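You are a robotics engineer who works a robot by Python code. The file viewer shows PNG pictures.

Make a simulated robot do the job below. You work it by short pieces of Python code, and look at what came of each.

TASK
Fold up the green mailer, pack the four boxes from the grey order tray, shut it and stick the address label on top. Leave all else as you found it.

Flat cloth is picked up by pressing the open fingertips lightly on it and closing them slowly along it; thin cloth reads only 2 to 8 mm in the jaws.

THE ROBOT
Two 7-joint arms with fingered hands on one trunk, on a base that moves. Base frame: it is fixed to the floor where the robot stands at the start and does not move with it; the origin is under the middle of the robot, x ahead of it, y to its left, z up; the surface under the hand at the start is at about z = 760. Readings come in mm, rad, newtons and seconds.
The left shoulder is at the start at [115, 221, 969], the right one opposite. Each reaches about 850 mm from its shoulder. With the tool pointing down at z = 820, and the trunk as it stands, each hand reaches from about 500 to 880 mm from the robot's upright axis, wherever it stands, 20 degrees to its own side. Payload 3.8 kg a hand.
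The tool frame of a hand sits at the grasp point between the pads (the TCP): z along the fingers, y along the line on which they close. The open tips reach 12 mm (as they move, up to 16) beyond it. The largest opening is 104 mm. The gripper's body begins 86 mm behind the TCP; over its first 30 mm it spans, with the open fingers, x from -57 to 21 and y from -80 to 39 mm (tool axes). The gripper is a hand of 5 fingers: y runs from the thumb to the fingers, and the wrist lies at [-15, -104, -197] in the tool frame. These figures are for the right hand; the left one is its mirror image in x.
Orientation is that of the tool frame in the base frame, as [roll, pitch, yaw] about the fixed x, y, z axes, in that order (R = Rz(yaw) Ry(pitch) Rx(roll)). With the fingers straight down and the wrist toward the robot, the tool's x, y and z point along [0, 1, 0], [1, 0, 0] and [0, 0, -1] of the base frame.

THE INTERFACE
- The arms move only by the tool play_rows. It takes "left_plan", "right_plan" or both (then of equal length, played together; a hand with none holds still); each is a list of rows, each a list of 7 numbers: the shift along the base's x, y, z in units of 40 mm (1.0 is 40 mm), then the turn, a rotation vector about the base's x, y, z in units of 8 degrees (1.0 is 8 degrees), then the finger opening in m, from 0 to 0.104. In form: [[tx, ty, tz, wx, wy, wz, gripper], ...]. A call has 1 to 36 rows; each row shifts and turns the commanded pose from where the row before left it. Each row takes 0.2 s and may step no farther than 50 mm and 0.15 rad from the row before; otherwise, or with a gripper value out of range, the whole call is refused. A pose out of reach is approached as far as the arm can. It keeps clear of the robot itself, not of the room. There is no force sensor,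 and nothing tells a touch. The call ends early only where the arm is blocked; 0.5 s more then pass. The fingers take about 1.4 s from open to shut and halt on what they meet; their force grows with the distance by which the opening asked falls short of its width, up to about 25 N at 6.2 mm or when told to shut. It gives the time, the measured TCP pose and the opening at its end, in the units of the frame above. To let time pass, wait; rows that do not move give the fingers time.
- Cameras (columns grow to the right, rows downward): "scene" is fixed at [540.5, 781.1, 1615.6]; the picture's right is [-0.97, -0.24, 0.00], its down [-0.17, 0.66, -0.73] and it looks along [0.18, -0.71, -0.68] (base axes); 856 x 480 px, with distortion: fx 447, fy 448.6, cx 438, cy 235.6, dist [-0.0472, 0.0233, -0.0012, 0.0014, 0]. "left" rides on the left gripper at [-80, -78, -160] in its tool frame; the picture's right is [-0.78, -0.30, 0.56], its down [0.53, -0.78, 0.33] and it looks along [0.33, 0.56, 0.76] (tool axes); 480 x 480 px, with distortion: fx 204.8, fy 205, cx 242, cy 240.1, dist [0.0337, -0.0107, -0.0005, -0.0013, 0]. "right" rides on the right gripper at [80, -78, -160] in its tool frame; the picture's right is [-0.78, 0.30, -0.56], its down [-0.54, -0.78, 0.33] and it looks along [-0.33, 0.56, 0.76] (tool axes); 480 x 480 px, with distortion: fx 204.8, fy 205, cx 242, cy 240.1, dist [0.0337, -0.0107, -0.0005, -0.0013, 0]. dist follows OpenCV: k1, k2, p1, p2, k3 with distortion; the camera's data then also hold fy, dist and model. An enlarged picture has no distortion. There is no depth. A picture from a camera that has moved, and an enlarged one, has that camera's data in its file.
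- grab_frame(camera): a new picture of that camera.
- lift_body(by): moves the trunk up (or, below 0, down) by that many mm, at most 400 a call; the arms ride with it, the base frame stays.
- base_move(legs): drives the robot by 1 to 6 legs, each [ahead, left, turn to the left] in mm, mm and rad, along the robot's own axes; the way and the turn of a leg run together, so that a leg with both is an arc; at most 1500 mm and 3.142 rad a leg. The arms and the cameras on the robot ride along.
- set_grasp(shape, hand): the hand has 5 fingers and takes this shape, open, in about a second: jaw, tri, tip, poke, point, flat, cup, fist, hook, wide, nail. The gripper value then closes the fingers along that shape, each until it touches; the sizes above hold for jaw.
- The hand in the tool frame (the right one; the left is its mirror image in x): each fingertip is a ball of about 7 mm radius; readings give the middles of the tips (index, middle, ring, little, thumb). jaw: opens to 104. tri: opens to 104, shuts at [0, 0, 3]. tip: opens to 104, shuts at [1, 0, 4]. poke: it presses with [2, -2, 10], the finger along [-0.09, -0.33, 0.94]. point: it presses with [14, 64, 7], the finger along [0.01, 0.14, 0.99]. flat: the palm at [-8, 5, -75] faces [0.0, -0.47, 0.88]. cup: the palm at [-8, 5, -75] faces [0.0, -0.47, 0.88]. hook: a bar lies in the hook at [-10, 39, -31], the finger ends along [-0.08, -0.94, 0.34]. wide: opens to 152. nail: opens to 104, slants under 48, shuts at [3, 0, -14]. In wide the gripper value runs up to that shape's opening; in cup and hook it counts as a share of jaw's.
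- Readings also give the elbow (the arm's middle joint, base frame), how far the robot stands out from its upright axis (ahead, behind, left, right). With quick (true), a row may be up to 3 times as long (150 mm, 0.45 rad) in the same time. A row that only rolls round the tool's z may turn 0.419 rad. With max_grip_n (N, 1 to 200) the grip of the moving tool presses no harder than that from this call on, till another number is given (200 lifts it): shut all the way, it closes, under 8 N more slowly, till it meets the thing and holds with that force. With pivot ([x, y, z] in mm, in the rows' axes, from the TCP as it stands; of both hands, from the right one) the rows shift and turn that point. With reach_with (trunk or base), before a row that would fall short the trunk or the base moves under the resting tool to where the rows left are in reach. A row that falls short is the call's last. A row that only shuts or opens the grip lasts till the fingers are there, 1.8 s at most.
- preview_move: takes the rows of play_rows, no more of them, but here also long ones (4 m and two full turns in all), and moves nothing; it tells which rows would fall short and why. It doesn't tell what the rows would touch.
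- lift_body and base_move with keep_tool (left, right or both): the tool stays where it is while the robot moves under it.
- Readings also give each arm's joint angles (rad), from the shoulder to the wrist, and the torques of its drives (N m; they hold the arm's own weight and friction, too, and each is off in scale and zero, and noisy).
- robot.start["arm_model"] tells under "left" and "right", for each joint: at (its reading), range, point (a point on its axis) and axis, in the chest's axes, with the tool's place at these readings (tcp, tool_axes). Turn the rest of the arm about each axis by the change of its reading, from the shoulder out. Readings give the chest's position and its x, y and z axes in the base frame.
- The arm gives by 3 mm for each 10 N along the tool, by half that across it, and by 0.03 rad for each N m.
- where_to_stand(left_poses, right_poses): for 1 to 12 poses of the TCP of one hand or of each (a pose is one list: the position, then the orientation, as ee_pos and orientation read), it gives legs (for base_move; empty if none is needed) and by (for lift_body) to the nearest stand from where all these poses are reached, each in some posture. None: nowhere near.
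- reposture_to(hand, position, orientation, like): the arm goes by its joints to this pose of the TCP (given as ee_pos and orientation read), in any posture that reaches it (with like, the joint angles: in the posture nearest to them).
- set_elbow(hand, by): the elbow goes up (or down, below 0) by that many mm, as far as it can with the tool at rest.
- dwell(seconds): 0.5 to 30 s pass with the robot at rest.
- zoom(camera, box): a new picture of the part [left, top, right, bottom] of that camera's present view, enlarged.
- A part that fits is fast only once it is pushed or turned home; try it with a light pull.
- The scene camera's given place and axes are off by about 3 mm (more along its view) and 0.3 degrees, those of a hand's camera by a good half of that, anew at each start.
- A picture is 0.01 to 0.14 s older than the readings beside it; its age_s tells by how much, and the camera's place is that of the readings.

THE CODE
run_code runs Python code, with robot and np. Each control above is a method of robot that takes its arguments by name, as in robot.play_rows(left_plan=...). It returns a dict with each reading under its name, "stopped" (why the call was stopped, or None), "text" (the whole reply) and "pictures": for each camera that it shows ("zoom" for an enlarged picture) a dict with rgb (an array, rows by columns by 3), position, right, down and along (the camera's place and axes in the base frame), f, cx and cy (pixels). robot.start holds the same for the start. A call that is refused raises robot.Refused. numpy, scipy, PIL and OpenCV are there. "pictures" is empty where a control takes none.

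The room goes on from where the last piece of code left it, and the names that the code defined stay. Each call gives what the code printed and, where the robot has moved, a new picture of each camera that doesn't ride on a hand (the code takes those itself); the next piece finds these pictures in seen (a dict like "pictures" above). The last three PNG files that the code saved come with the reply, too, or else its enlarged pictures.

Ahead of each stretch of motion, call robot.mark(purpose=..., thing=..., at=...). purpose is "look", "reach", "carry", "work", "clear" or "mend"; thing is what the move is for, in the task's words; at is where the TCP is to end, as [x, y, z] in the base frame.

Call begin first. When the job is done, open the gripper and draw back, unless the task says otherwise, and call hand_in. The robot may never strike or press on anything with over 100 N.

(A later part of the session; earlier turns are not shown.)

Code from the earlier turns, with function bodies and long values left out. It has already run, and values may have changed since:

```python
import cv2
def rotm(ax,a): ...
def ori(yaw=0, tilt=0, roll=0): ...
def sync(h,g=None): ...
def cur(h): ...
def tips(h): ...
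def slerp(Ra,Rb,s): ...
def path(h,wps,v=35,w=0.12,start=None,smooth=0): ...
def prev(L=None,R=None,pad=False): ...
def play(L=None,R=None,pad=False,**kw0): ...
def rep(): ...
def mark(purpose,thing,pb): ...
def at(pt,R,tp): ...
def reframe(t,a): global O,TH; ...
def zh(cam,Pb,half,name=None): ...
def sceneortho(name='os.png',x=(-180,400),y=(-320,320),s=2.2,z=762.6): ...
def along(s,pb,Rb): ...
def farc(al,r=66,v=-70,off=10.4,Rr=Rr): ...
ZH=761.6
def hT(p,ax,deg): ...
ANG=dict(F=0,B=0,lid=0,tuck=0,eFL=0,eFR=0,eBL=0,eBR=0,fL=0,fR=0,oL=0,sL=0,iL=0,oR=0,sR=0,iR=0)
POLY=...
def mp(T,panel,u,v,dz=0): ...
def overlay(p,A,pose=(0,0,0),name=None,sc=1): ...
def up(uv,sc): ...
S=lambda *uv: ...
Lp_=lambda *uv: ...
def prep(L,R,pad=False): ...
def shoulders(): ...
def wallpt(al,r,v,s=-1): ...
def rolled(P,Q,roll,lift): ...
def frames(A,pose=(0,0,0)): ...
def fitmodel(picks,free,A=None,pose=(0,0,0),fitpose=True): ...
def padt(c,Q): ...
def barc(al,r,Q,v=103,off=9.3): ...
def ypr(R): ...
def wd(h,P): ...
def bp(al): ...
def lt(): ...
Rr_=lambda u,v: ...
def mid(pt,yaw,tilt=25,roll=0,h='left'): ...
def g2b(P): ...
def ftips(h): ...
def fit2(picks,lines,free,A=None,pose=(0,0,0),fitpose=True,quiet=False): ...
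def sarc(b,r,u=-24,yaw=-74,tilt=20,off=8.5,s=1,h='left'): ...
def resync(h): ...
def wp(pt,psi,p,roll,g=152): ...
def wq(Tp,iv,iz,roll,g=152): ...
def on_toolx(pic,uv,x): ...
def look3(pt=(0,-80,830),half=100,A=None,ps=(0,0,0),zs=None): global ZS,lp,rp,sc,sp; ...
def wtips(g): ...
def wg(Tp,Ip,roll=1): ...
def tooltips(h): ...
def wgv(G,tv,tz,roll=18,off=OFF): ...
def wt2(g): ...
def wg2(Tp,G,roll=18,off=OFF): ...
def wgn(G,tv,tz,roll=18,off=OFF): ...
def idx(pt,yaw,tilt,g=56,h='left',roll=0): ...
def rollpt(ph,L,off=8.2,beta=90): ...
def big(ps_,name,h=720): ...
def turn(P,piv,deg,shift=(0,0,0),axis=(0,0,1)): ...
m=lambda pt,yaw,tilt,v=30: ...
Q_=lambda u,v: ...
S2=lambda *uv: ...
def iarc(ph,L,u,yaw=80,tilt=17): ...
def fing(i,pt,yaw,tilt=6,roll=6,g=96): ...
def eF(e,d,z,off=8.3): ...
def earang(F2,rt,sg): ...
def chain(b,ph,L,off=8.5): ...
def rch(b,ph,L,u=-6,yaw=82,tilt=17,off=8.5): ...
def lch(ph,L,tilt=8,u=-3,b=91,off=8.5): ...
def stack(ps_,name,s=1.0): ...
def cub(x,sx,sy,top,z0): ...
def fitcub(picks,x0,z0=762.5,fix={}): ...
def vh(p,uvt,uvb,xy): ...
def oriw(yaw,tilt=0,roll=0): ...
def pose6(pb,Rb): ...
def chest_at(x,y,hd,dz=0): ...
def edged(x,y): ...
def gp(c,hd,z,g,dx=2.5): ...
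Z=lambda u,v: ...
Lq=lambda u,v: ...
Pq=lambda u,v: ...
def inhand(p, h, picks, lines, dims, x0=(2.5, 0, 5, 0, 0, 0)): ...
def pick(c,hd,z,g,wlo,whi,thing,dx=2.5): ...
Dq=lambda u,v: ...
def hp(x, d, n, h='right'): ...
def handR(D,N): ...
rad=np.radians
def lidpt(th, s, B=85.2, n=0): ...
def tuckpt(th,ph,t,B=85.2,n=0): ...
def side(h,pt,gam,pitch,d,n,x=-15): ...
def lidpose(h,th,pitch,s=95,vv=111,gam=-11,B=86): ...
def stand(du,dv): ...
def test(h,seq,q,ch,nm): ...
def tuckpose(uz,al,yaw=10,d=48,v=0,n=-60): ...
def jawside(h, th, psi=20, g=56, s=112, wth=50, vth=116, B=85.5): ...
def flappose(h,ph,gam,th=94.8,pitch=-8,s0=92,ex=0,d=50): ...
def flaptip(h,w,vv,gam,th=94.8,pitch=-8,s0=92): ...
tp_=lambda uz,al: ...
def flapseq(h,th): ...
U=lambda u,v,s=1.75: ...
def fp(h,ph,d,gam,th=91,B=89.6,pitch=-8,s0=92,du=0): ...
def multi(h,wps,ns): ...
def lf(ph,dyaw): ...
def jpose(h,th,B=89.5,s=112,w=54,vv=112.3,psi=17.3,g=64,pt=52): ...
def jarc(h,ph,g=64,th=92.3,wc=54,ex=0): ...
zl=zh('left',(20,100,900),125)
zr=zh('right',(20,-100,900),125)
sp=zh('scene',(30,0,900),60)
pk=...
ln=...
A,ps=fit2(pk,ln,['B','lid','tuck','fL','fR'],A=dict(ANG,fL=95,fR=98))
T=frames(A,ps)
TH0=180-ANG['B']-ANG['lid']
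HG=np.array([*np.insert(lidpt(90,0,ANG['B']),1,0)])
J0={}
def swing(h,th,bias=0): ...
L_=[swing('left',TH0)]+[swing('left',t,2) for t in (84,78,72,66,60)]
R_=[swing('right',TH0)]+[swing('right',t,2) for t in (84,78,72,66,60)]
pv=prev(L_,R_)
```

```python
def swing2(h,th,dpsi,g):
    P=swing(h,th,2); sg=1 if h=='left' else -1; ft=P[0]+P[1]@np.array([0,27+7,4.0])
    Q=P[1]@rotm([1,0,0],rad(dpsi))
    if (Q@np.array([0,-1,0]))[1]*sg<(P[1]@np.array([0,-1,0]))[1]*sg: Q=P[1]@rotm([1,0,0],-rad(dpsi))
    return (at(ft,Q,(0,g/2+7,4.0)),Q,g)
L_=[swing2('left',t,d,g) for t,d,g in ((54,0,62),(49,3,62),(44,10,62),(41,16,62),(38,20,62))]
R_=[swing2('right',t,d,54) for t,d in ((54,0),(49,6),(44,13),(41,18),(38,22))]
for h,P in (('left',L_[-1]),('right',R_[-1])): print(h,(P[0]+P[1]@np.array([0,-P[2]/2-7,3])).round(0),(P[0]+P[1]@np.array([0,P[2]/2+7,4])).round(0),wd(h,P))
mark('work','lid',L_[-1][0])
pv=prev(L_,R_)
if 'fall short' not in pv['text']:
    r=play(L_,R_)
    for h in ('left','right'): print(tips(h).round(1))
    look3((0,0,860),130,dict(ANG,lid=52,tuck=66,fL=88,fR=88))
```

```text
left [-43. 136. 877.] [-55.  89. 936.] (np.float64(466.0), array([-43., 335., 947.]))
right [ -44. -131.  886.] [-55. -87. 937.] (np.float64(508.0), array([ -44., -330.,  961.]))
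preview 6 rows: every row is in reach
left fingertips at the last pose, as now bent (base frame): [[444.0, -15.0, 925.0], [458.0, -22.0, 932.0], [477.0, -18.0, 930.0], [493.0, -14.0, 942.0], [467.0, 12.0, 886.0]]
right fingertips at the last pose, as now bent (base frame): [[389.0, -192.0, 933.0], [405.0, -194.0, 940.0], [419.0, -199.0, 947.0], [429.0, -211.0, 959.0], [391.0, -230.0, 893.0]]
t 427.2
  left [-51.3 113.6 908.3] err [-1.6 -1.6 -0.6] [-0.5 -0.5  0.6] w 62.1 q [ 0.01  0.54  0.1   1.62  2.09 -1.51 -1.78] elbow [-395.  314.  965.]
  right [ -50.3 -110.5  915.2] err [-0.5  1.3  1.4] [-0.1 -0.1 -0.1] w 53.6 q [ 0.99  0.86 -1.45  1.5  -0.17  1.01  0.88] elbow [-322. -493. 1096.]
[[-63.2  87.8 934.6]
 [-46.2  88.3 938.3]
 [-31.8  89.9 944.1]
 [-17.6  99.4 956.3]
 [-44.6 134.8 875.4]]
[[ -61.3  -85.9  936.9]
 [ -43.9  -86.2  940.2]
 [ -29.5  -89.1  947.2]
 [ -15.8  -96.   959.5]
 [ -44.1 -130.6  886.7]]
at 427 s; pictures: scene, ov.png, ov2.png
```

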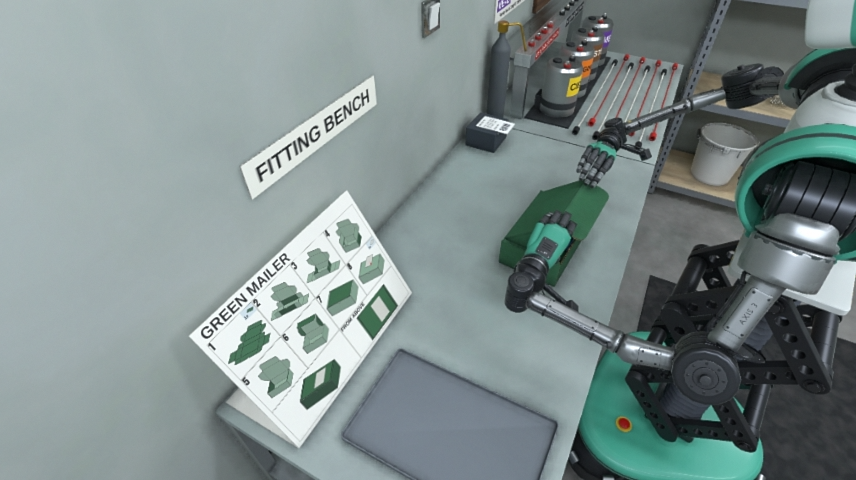

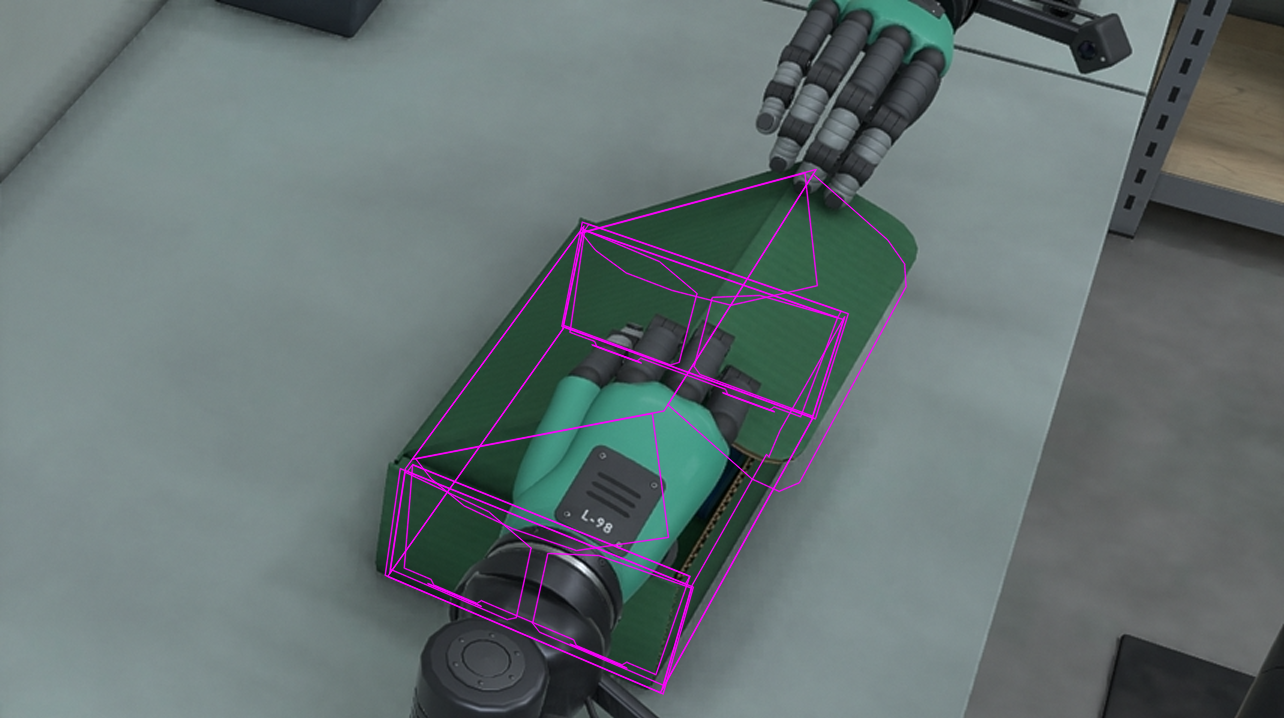

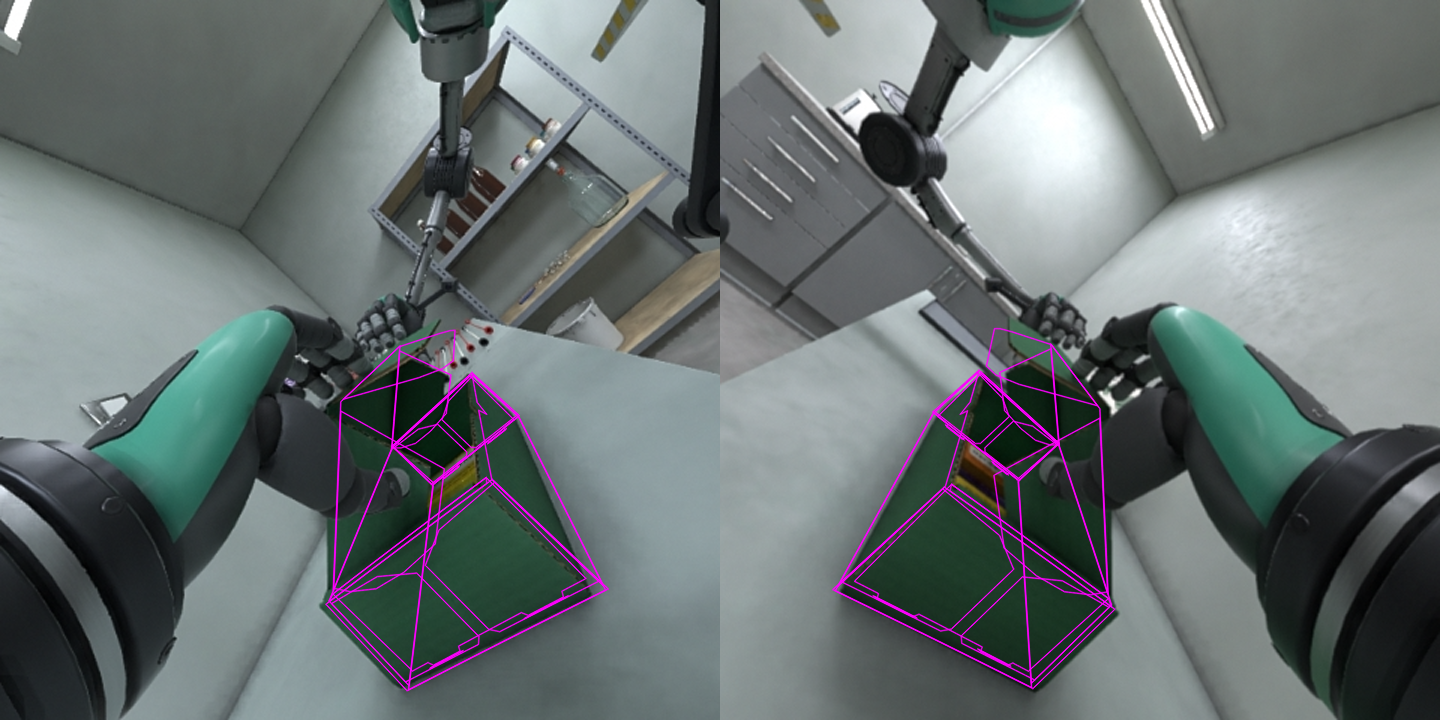

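```python
zl=zh('left',(-10,100,860),125); zr=zh('right',(-10,-100,860),125); big([zl,zr],'z1.png',840); big([sp],'a.png',718)
```

```text
at 427 s; pictures: z1.png, a.png
```

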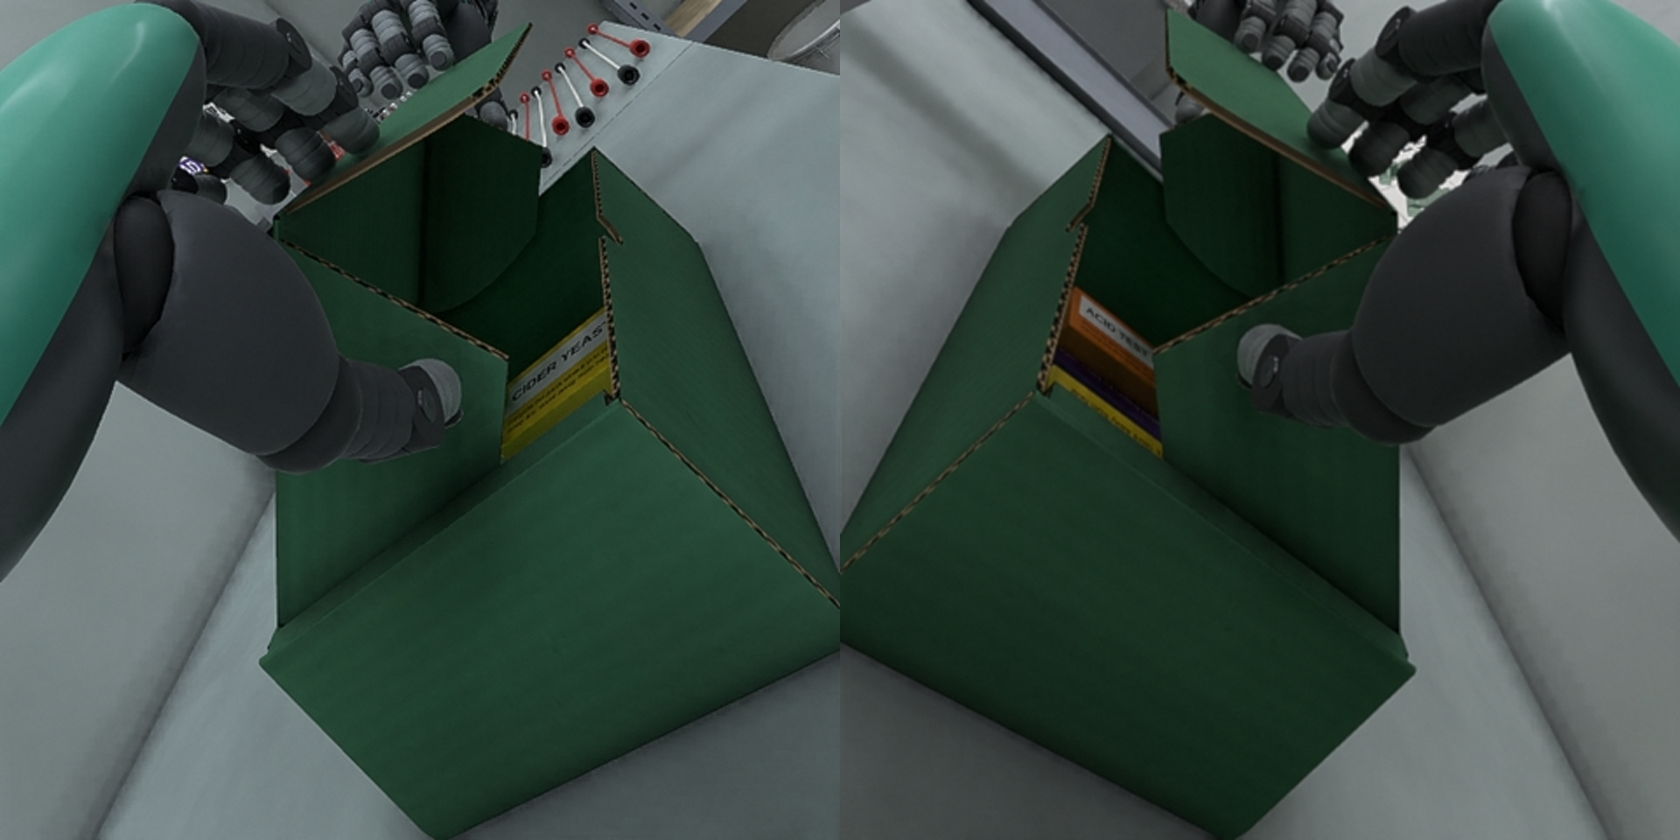

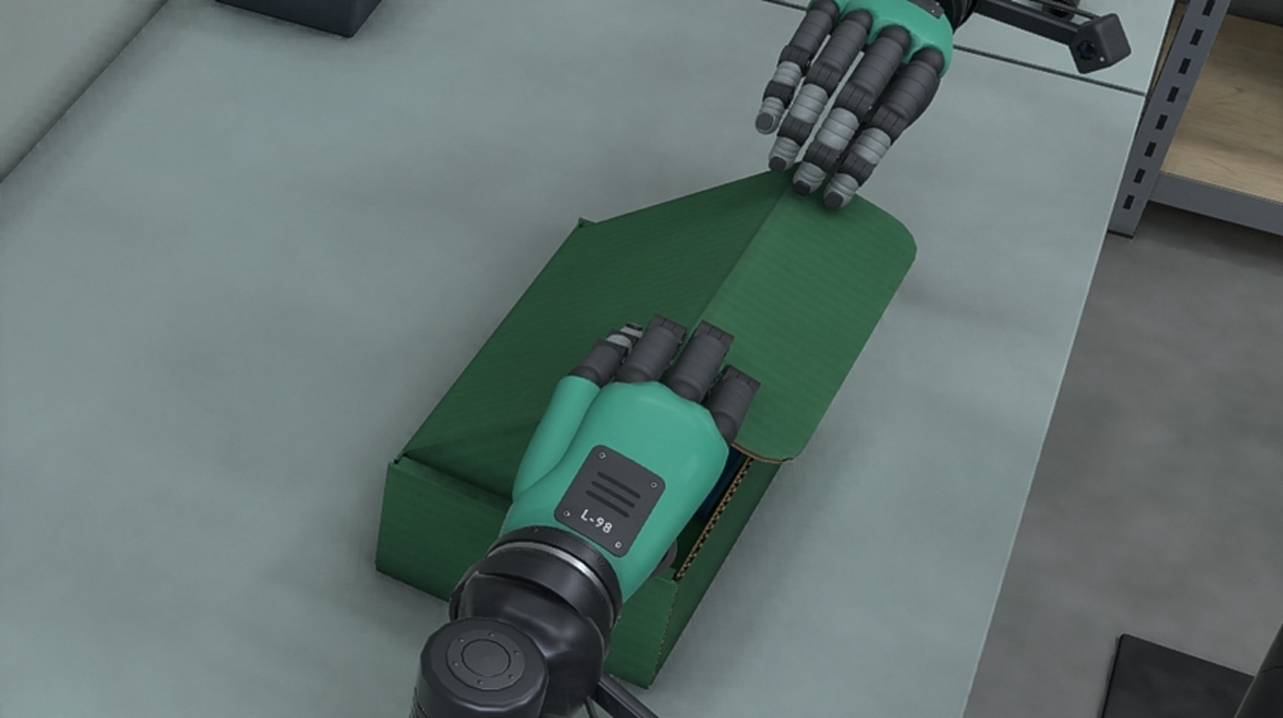

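```python
pk=[(zl,U(509,357),'fL',273,178),(zl,U(274,220),'lid',304,110),(zl,U(259,662),'oL',78,199.4),(zl,U(622,404),'oL',-78,199.4),(zl,U(595,147),'oR',-78,-199.4),(zl,U(699,243),'oR',-78,-120.5),
    (zr,U(1156-840,351),'fR',273,-178),(zr,U(1397-840,212),'lid',304,-110),(zr,U(1416-840,671),'oR',78,-199.4),(zr,U(1110-840,134),'oL',-78,199.4),(zr,U(1035-840,394),'oR',-78,-199.4),
    (sp,S(376,569),'oL',78,120.5),(sp,S(649,688),'oL',-78,120.5),(sp,S(387,464),'oL',78,199.4),(sp,S(580,218),'oR',78,-199.4)]
ln=[(sp,S(860,357),'tuck',(376.5,85),(376.5,-85)),(sp,S(905,277),'tuck',(376.5,85),(376.5,-85)),(zl,U(515,52),'tuck',(376.5,85),(376.5,-85)),(zr,U(1168-840,40),'tuck',(376.5,85),(376.5,-85)),(sp,S(750,243),'lid',(304,110),(304,-110))]
A,ps=fit2(pk,ln,['B','lid','tuck','fL','fR'],A=dict(ANG,lid=52,tuck=60,fL=88,fR=88))
reframe(ps[:2],rad(ps[2])); ANG.update(A); print(180-A['B']-A['lid'],shoulders()); rep()
```

```text
pose [ 5.5 -0.3 -0.9] {'B': 92.2, 'lid': 47.8, 'tuck': 55.2, 'fL': 88.6, 'fR': 88.6} res [0.2 0.9 1.  0.8 0.9 1.8 0.3 0.8 0.7 1.2 0.2 1.5 0.6 1.5 1.8] [-0.8 -0.2 -0.4  0.4  0.3]
frame [ 477.9 -125.9    0. ] -18.29 edge [array([-199., -148.,  760.]), array([-227.,  151.,  760.])]
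39.97706117059283 [array([-420.,  211., 1207.]), array([-464., -229., 1228.])]
t 427.2
  left [-58.5 113.  908.3] err [-1.6 -1.7 -0.6] [-0.5 -0.6  0.6] w 62.1 q [ 0.01  0.54  0.1   1.62  2.09 -1.51 -1.78] elbow [-405.  308.  965.]
  right [ -54.1 -111.   915.2] err [-0.6  1.2  1.4] [-0.  -0.1 -0.1] w 53.6 q [ 0.99  0.86 -1.45  1.5  -0.17  1.01  0.88] elbow [-320. -498. 1096.]
at 427 s; pictures: none, as the robot has not moved
```

```python
def tipset(P,h):
    g=P[2]; m_=-1 if h=='right' else 1; y=g/2+7
    return np.array([P[0]+P[1]@np.array([m_*a,b,c]) for a,b,c in ((-6,y,4),(11,y,4),(28,y,0.5),(43,y,-12-6*g/104),(0,-y,3))])
def pdist(T,k,pts):
    poly=np.array(POLY[k],np.float32); Ti=np.linalg.inv(T[k]); out=[]
    for p in pts:
        q=(Ti@np.append(p,1))[:3]; d=-cv2.pointPolygonTest(poly,(float(q[0]),float(q[1])),True); out.append(np.hypot(max(d,0),q[2]-ZH)-8.2)
    return np.array(out)
def clear(seq,h,A=None,ks=('lid','tuck','fL','fR','F','oL','oR')):
    T=frames(A or ANG)
    for P in seq:
        D=np.array([pdist(T,k,tipset(P,h)) for k in ks]); i=np.unravel_index(D.argmin(),D.shape); print(P[0].round(0),round(P[2]),ks[i[0]],i[1],D.min().round(1),end=' | ')
    print()
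def lidR(thr,yaw=-85): return rotm([0,1,0],rad(thr))@ori(yaw,0)
def lidpress(th,s=80,v=0,thr=14,n=8.2,B=None,g=6):
    uz=lidpt(th,s,B or ANG['B'],n=n); Q=lidR(thr); return (at((uz[0],v-8,uz[1]),Q,(-6,g/2+7,4)),Q,g)
print(lidR(14)[:,2])
sync('left',0.062); P=cur('left'); E=lidpress(40,n=18); 
L_=path('left',[(P[0]+[3,10,18],slerp(P[1],E[1],0.1),60,20),((-28,112,950),slerp(P[1],E[1],0.5),35,30),((5,55,945),E[1],8,35),E+(30,),lidpress(40,n=9)+(10,),lidpress(33.5)+(6,)],smooth=1,w=0.14)
clear(L_,'left'); print(wd('left',L_[-1]))
mark('work','lid',L_[-1][0])
pv=prev(L_)
```

```text
[-0.2419219   0.         -0.97029573]
[-57. 118. 917.] 61 tuck 1 3.8 | [-54. 121. 926.] 60 tuck 1 8.6 | [-49. 120. 932.] 54 lid 1 9.4 | [-42. 118. 938.] 48 tuck 0 10.5 | [-35. 115. 944.] 41 tuck 0 11.0 | [-28. 109. 948.] 35 lid 0 12.8 | [-20.  98. 949.] 28 lid 4 8.3 | [-12.  84. 948.] 22 lid 4 13.4 | [ -3.  69. 946.] 15 lid 0 19.3 | [  5.  54. 942.] 8 lid 0 20.5 | [ 13.  37. 933.] 7 lid 0 18.2 | [ 21.  20. 920.] 7 lid 0 14.0 | [ 26.   7. 909.] 6 lid 0 8.6 | [ 25.   2. 902.] 6 lid 0 1.8 | [ 21.   2. 897.] 6 lid 0 -4.1 | [ 17.   2. 894.] 6 lid 0 -7.3 | 
(np.float64(516.0), array([  71.,  107., 1083.]))
preview 16 rows: every row is in reach
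left fingertips at the last pose, as now bent (base frame): [[481.0, -164.0, 890.0], [497.0, -167.0, 886.0], [513.0, -172.0, 885.0], [530.0, -177.0, 893.0], [505.0, -90.0, 891.0]]
at 427 s; pictures: scene
```

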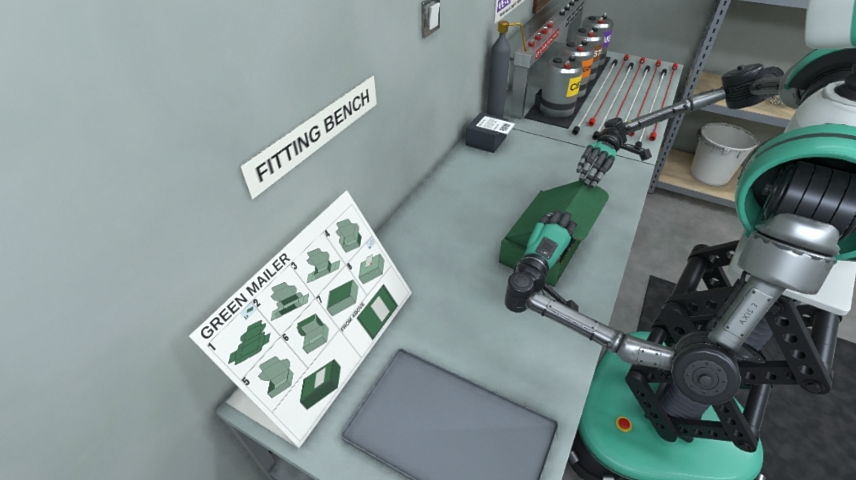

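```python
r=play(L_)
print(tips('left').round(1),tips('right').round(1))
look3((0,0,860),130,dict(ANG,lid=54))
```

```text
t 430.9
  left [ 19.3   2.5 893.3] err [ 2.   0.1 -0.4] [-0.1  0.2 -0.1] w 7.5 q [ 0.81  0.46 -0.66  1.42  1.35 -1.53 -0.74] elbow [-225.  252. 1037.]
  right [ -54.  -110.7  914.9] err [-0.5  1.6  1.1] [ 0.1  0.  -0. ] w 53.4 q [ 0.99  0.86 -1.46  1.5  -0.18  1.01  0.88] elbow [-320. -498. 1096.]
[[ 12.9  -6.8 891.1]
 [ 29.9  -6.3 886.5]
 [ 46.7  -6.4 886. ]
 [ 64.8  -6.4 894.6]
 [ 17.5  12.2 891.3]] [[ -65.4  -86.3  936.7]
 [ -48.2  -86.   940. ]
 [ -33.5  -89.   946.9]
 [ -19.7  -95.7  959.1]
 [ -47.5 -130.6  886.3]]
at 431 s; pictures: scene, ov.png, ov2.png
```

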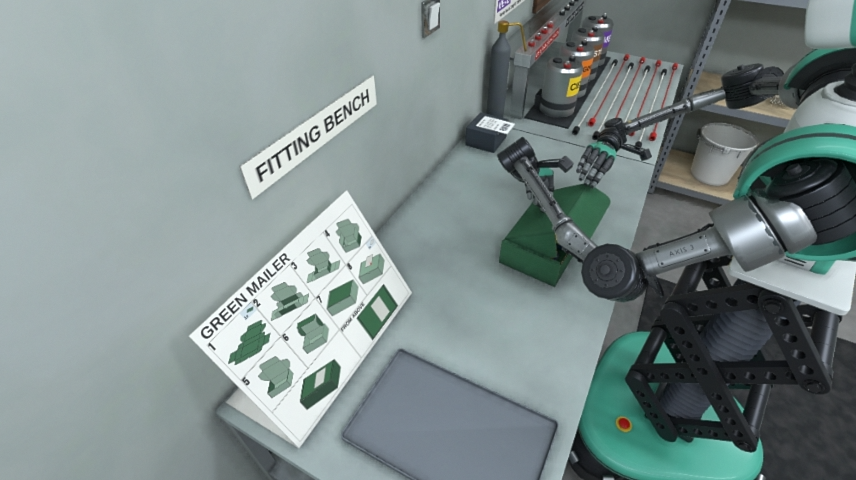

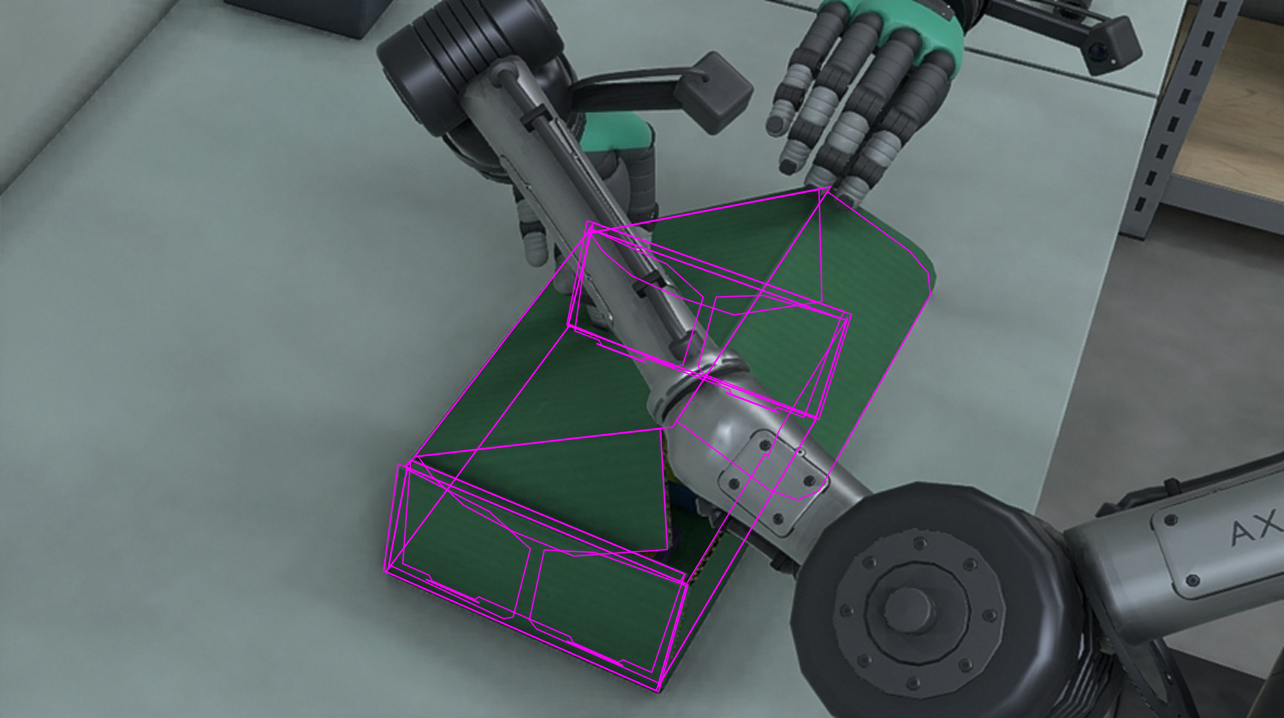

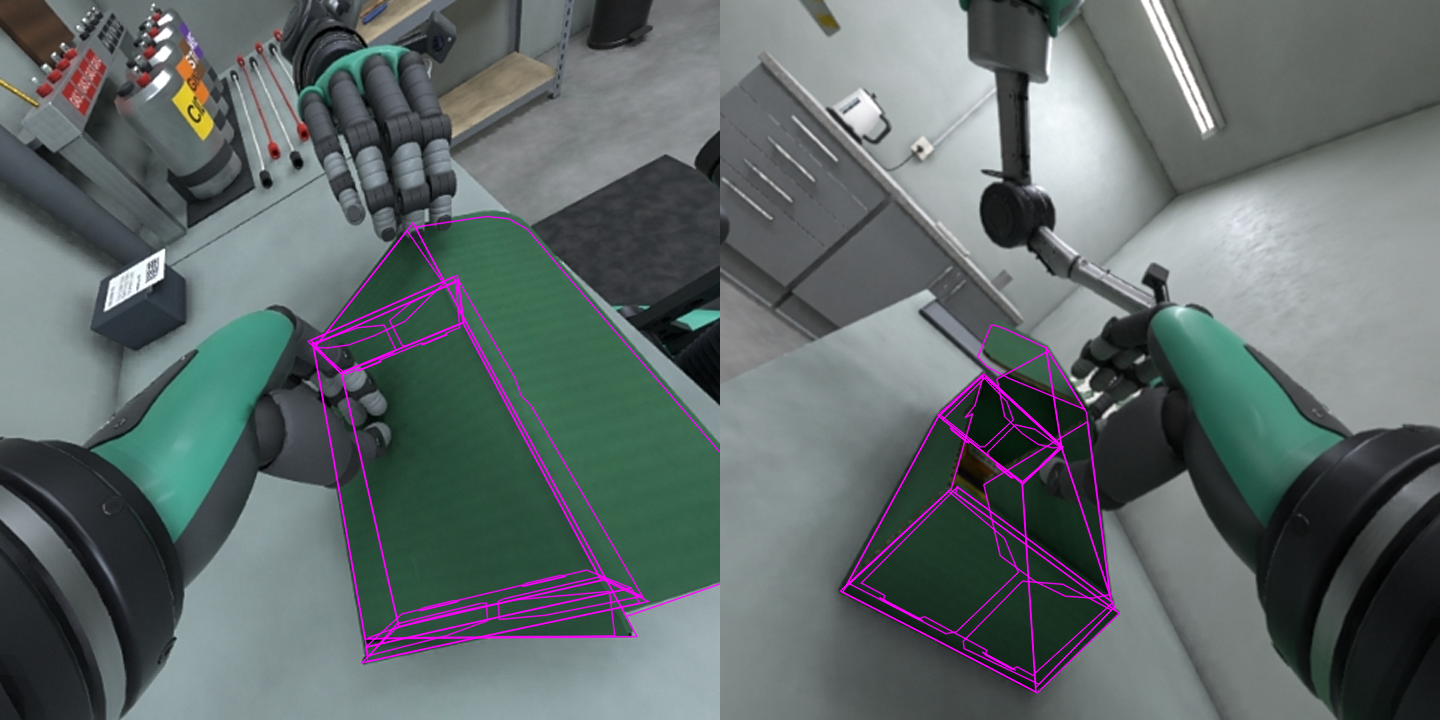

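```python
ANG.update(lid=54); sync('right',0.054); P=cur('right')
def tpush(th,ph,t=48,n=8.6,tilt=35,yaw=6,v=-3,g=50,B=None):
    uz=tuckpt(th,ph,t,B or ANG['B'],n=n); Q=ori(yaw,tilt); return (at((uz[0],v,uz[1]),Q,(-3,g/2+7,4)),Q,g)
E=tpush(33.8,55,n=24)
R_=path('right',[(P[0]+[-6,-12,22],slerp(P[1],E[1],0.08),54,25),((-120,-105,945),slerp(P[1],E[1],0.55),52,35),(E[0]+[-8,-25,14],slerp(P[1],E[1],0.95),50,35),E+(25,)],smooth=1,w=0.14)
clear(R_,'right'); print(wd('right',E),wd('right',tpush(24,110)))
pv=prev(R=R_)
PU=[tpush(33.8,ph) for ph in (56,68,80,90,100,106,110)]
pv=prev(R=R_+PU+[tpush(24,110)])
```

```text
[ -57. -117.  926.] 54 fR 4 17.8 | [ -62. -120.  934.] 54 fR 4 23.8 | [ -70. -120.  938.] 54 tuck 4 26.9 | [ -80. -117.  940.] 53 tuck 4 23.6 | [ -90. -114.  941.] 53 tuck 4 21.4 | [-100. -111.  942.] 53 tuck 4 21.0 | [-110. -108.  944.] 52 tuck 4 24.9 | [-119. -102.  944.] 52 tuck 4 26.4 | [-124.  -90.  941.] 52 tuck 4 26.2 | [-128.  -74.  938.] 51 tuck 4 26.1 | [-132.  -59.  934.] 51 tuck 4 30.2 | [-136.  -43.  930.] 50 tuck 4 34.5 | [-138.  -29.  926.] 50 tuck 1 30.6 | [-136.  -15.  920.] 50 tuck 1 23.8 | [-132.   -3.  913.] 50 tuck 1 15.6 | 
(np.float64(317.0), array([-328.,  -39., 1015.])) (np.float64(383.0), array([-299.,  -39.,  940.]))
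preview 15 rows: every row is in reach
right fingertips at the last pose, as now bent (base frame): [[383.0, -88.0, 929.0], [379.0, -105.0, 929.0], [373.0, -120.0, 932.0], [366.0, -135.0, 944.0], [325.0, -82.0, 890.0]]
preview 23 rows: every row is in reach
right fingertips at the last pose, as now bent (base frame): [[410.0, -97.0, 854.0], [407.0, -114.0, 854.0], [401.0, -129.0, 858.0], [393.0, -144.0, 869.0], [353.0, -91.0, 816.0]]
at 431 s; pictures: scene
```

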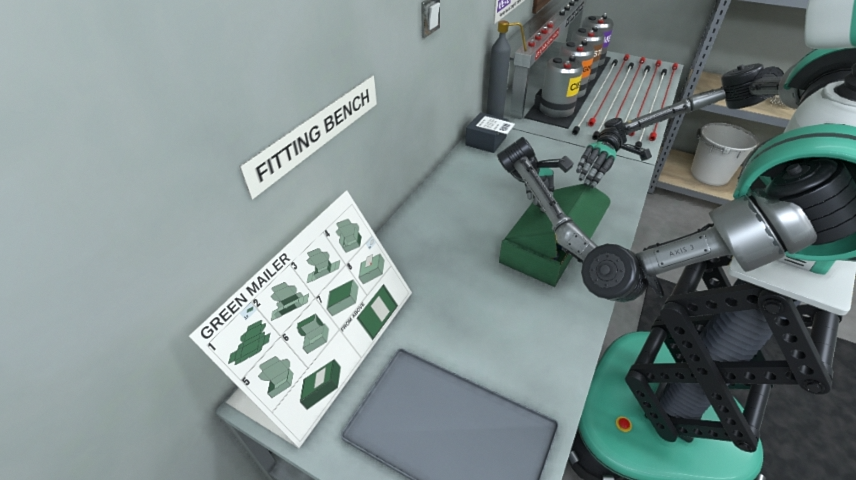

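```python
mark('reach','tuck flap of the lid',E[0])
R2=R_+[tpush(33.8,56,n=12)]+[tpush(33.8,ph) for ph in (64,76,88)]
r=play(R=R_)
if not r['stopped']:
    mark('work','tuck flap of the lid',R2[-1][0])
    r=play(R=R2[len(R_):])
print(tips('left').round(1),tips('right').round(1))
look3((-20,0,860),130,dict(ANG,tuck=88))
```

```text
t 435.8
  left [ 18.6   2.2 892.7] err [ 1.4 -0.2 -1. ] [-0.1  0.3 -0.2] w 9.2 q [ 0.81  0.46 -0.67  1.42  1.35 -1.53 -0.74] elbow [-220.  256. 1036.]
  right [-131.    -3.6  911.4] err [ 1.4 -0.6 -1.5] [-0.3 -0.1  0.2] w 51.5 q [-0.08  0.29 -1.11  2.22 -1.03 -1.09  1.03] elbow [-509. -336.  936.]
t 437.1
  left [ 18.1   2.3 892.8] err [ 0.9 -0.2 -0.9] [-0.1  0.3 -0.2] w 7.2 q [ 0.81  0.46 -0.67  1.42  1.35 -1.53 -0.74] elbow [-220.  254. 1039.]
  right [-113.3   -4.8  873.9] err [ 0.7 -1.8 -0.1] [-0.1 -0.   0.3] w 50.4 q [-0.06  0.29 -1.07  2.09 -1.04 -1.01  1.13] elbow [-499. -338.  935.]
[[ 11.8  -8.  890.1]
 [ 28.7  -6.6 886. ]
 [ 45.5  -6.7 885.4]
 [ 63.6  -6.8 894. ]
 [ 16.3  11.9 890.8]] [[ -86.6    4.2  889.7]
 [ -85.4  -12.8  889.3]
 [ -83.8  -29.   892.5]
 [ -87.5  -44.1  903.2]
 [-138.4   -8.4  852.9]]
at 437 s; pictures: scene, ov.png, ov2.png
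```

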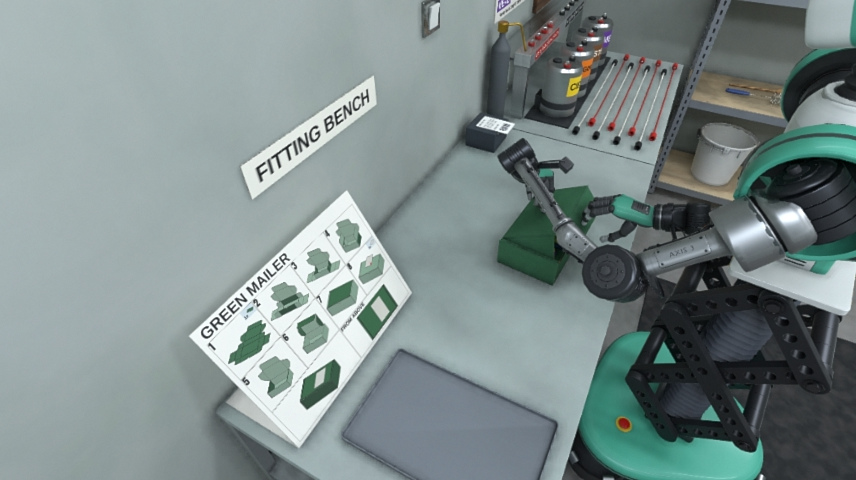

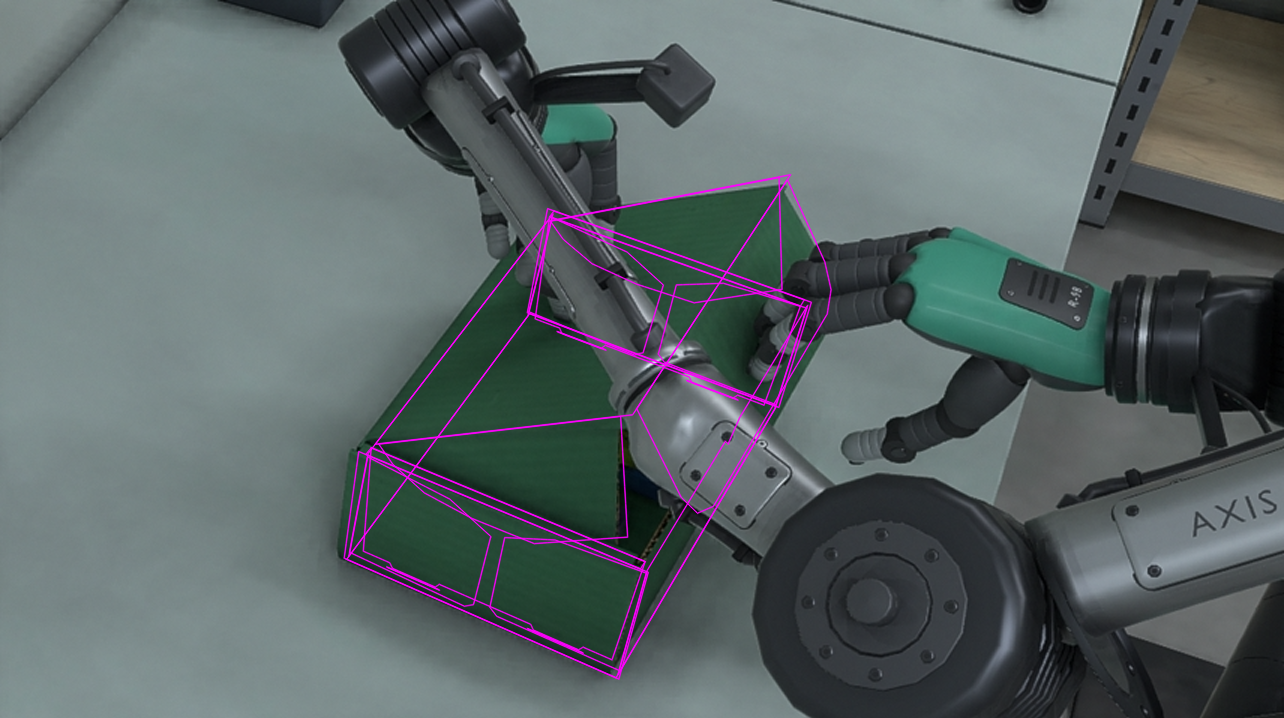

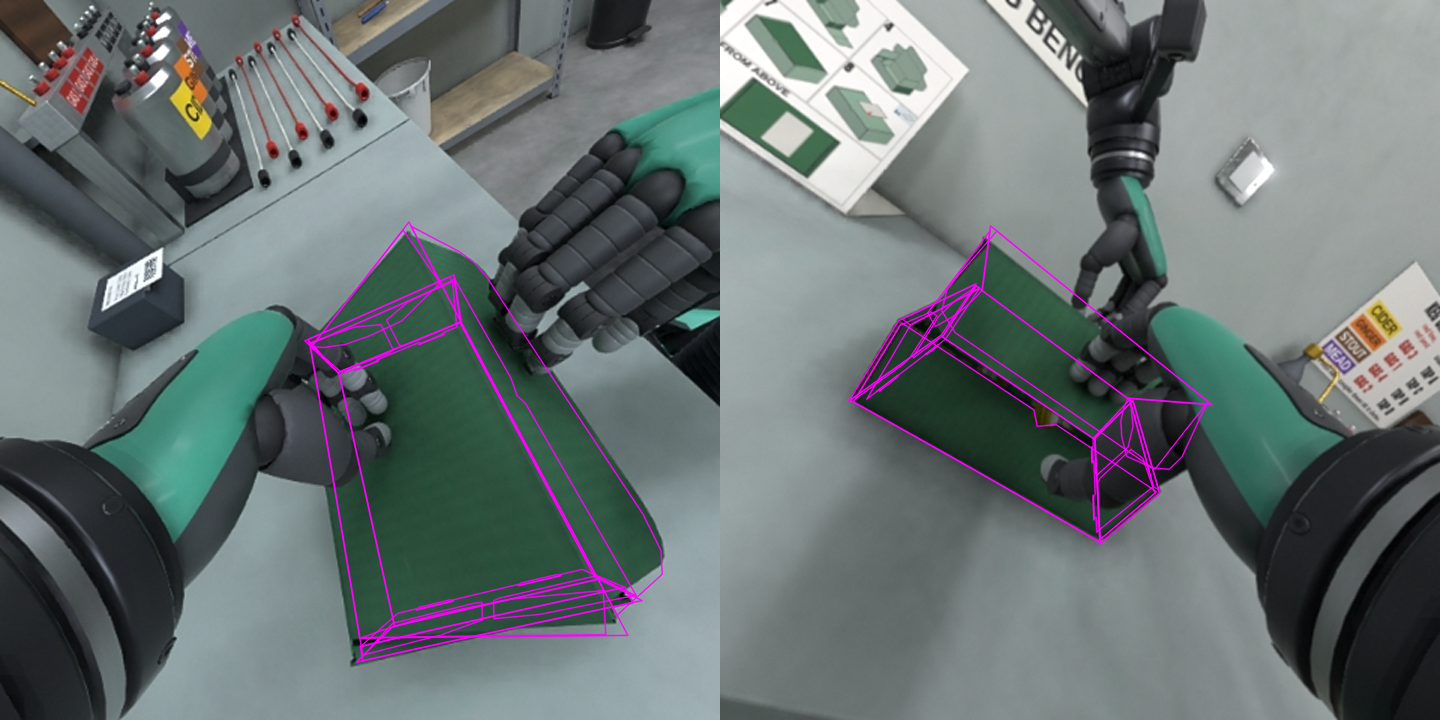

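```python
zl=zh('left',(-20,20,860),150); zr=zh('right',(-70,10,850),130); big([zl,zr],'z1.png',840); big([sp],'a.png',718)
```

```text
at 437 s; pictures: z1.png, a.png
```

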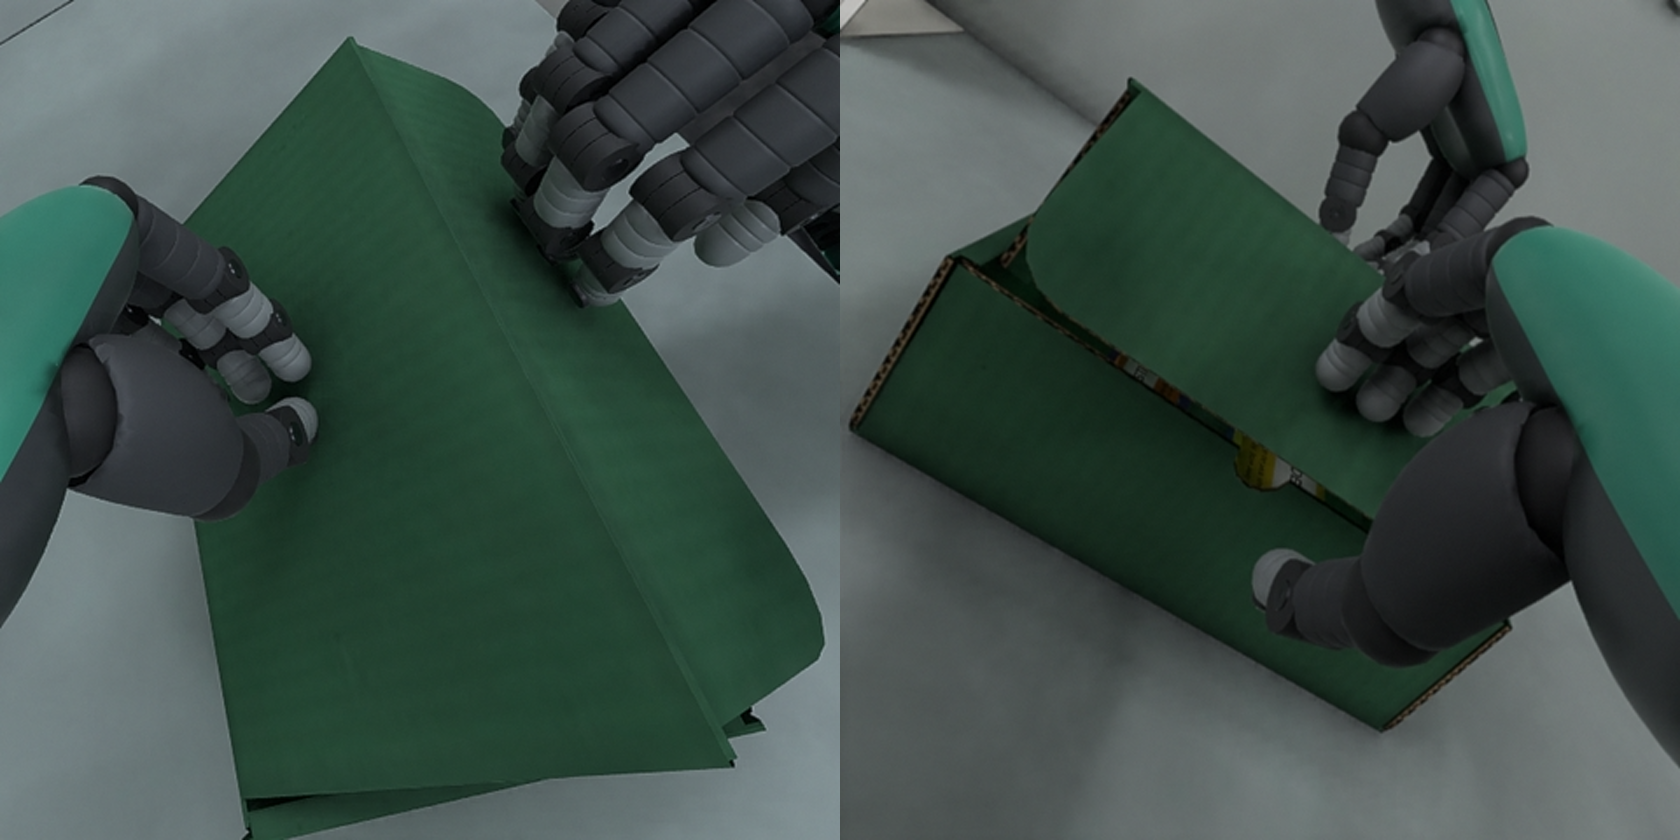

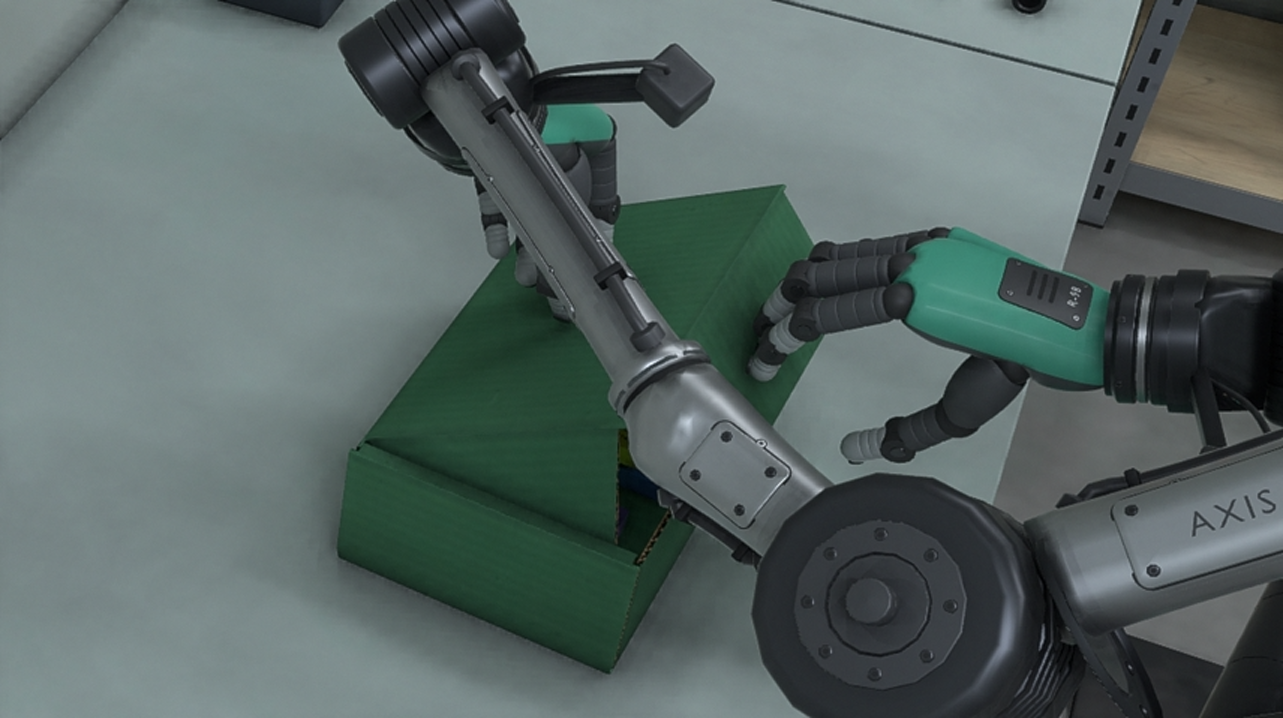

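```python
pk=[(zl,U(352,37),'lid',304,-110),(zl,U(735,764),'lid',304,110),(zl,U(766,730),'oL',-78,199.4),(zl,U(246,798),'lid',155,110),
    (zr,U(1129-840,77),'lid',304,110),(zr,U(946-840,256),'oL',-78,199.4),(zr,U(849-840,428),'oL',-78,120.5),(zr,U(1382-840,732),'oR',-78,-120.5),(zr,U(1512-840,627),'oR',-78,-199.4),
    (sp,S(337,557),'oL',78,120.5),(sp,S(609,674),'oL',-78,120.5),(sp,S(348,451),'oL',78,199.4),(sp,S(785,185),'lid',304,-110)]
ln=[(zl,U(700,411),'tuck',(376.5,85),(376.5,-85)),(zl,U(770,515),'tuck',(376.5,85),(376.5,-85)),(zr,U(1150-840,372),'tuck',(376.5,85),(376.5,-85)),(zr,U(1340-840,497),'tuck',(376.5,85),(376.5,-85)),(sp,S(795,383),'tuck',(376.5,85),(376.5,-85)),
    (zr,U(1060-840,327),'F',(-154.5,118),(-154.5,-118)),(zr,U(1200-840,419),'F',(-154.5,118),(-154.5,-118))]
A,ps=fit2(pk,ln,['B','lid','tuck','F'],A=dict(ANG,lid=56,tuck=84))
T=frames(A,(0,0,0)); print(180-A['B']-A['lid'],'tuck hinge',mp(T,'tuck',304,0).round(1),'tip',mp(T,'tuck',376.5,0).round(1),'wall',mp(T,'F',-154.5,50).round(1))
T=frames(A,ps)
print([(np.linalg.inv(T['tuck'])@np.append(t,1))[:3].round(1)-[304,0,ZH] for t in tips('right')[:3]])
print([(np.linalg.inv(T['lid'])@np.append(t,1))[:3].round(1)-[155,0,ZH] for t in tips('left')[[0,1,4]]])
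```

```text
pose [ 4.2 -0.1  0.3] {'B': 91.2, 'lid': 58.9, 'tuck': 79.4, 'F': 89.6} res [0.5 1.  1.3 0.6 0.2 2.2 0.6 0.9 2.1 0.8 1.6 2.2 0.9] [-0.5 -0.5 -1.  -0.4  1.1 -0.1  0.1]
29.883694219217475 tuck hinge [-54.4   0.  914.3] tip [-101.4    0.   859.2] wall [-77.   50.  839.6]
[array([ 42.4,   4.8, -11.8]), array([ 42. , -12.2, -10.6]), array([ 38.5, -28.4, -11.5])]
[array([83.2, -7.9, -9.8]), array([ 66.5,  -6.6, -14.7]), array([ 79.5,  12. , -12.8])]
at 437 s; pictures: none, as the robot has not moved
```

```python
reframe(ps[:2],rad(ps[2])); ANG.update(A); P=cur('right')
T=frames(ANG); ball=tips('right')[:2].mean(0); q=(np.linalg.inv(T['tuck'])@np.append(ball,1))[:3]-[304,0,ZH]; print(q.round(1))
def tp2(th,ph,dt=0,du=0):
    uz=tuckpt(th,ph,q[0]+dt,ANG['B'],n=-q[2]); return (P[0]+[uz[0]-ball[0]+du,0,uz[1]-ball[2]],P[1],P[2])
R_=[tp2(31,88),tp2(32,97),tp2(32,105,du=1),tp2(32,111,du=2)]
print([x[0].round(1) for x in R_],P[0].round(1))
mark('work','tuck flap of the lid',R_[-1][0])
r=play(R=R_)
print(tips('left').round(1),tips('right').round(1))
look3((-20,0,860),130,dict(ANG,lid=57,tuck=110))
zl=zh('left',(-20,20,860),150); zr=zh('right',(-70,10,850),130); big([zl,zr],'z1.png',840)
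```

```text
frame [ 481.8 -127.3    0. ] -17.98 edge [array([-204., -147.,  760.]), array([-230.,  152.,  760.])]
[ 42.2  -3.7 -11.2]
[array([-113.3,   -2.2,  872. ]), array([-107.5,   -2.2,  870. ]), array([-101.6,   -2.2,  866.4]), array([-96.6,  -2.2, 864.2])] [-118.3   -2.2  874. ]
t 438.2
  left [ 14.8   2.7 893.8] err [1.8 0.2 0.1] [-0.1  0.3 -0.2] w 8.2 q [ 0.81  0.46 -0.67  1.42  1.35 -1.53 -0.74] elbow [-224.  253. 1037.]
  right [-95.6  -2.9 863.7] err [ 1.  -0.7 -0.5] [-0.1  0.   0.3] w 49.8 q [-0.01  0.27 -1.05  2.03 -1.01 -0.99  1.14] elbow [-490. -331.  933.]
[[  8.7  -6.6 892.2]
 [ 25.4  -6.2 887. ]
 [ 42.2  -6.4 886.4]
 [ 60.3  -6.6 895. ]
 [ 13.1  12.4 891.8]] [[ -68.9    5.9  879.5]
 [ -65.7  -10.9  878.8]
 [ -66.2  -27.3  882.3]
 [ -70.   -42.4  893. ]
 [-120.7   -6.4  842.7]]
at 438 s; pictures: scene, ov.png, ov2.png, z1.png
```

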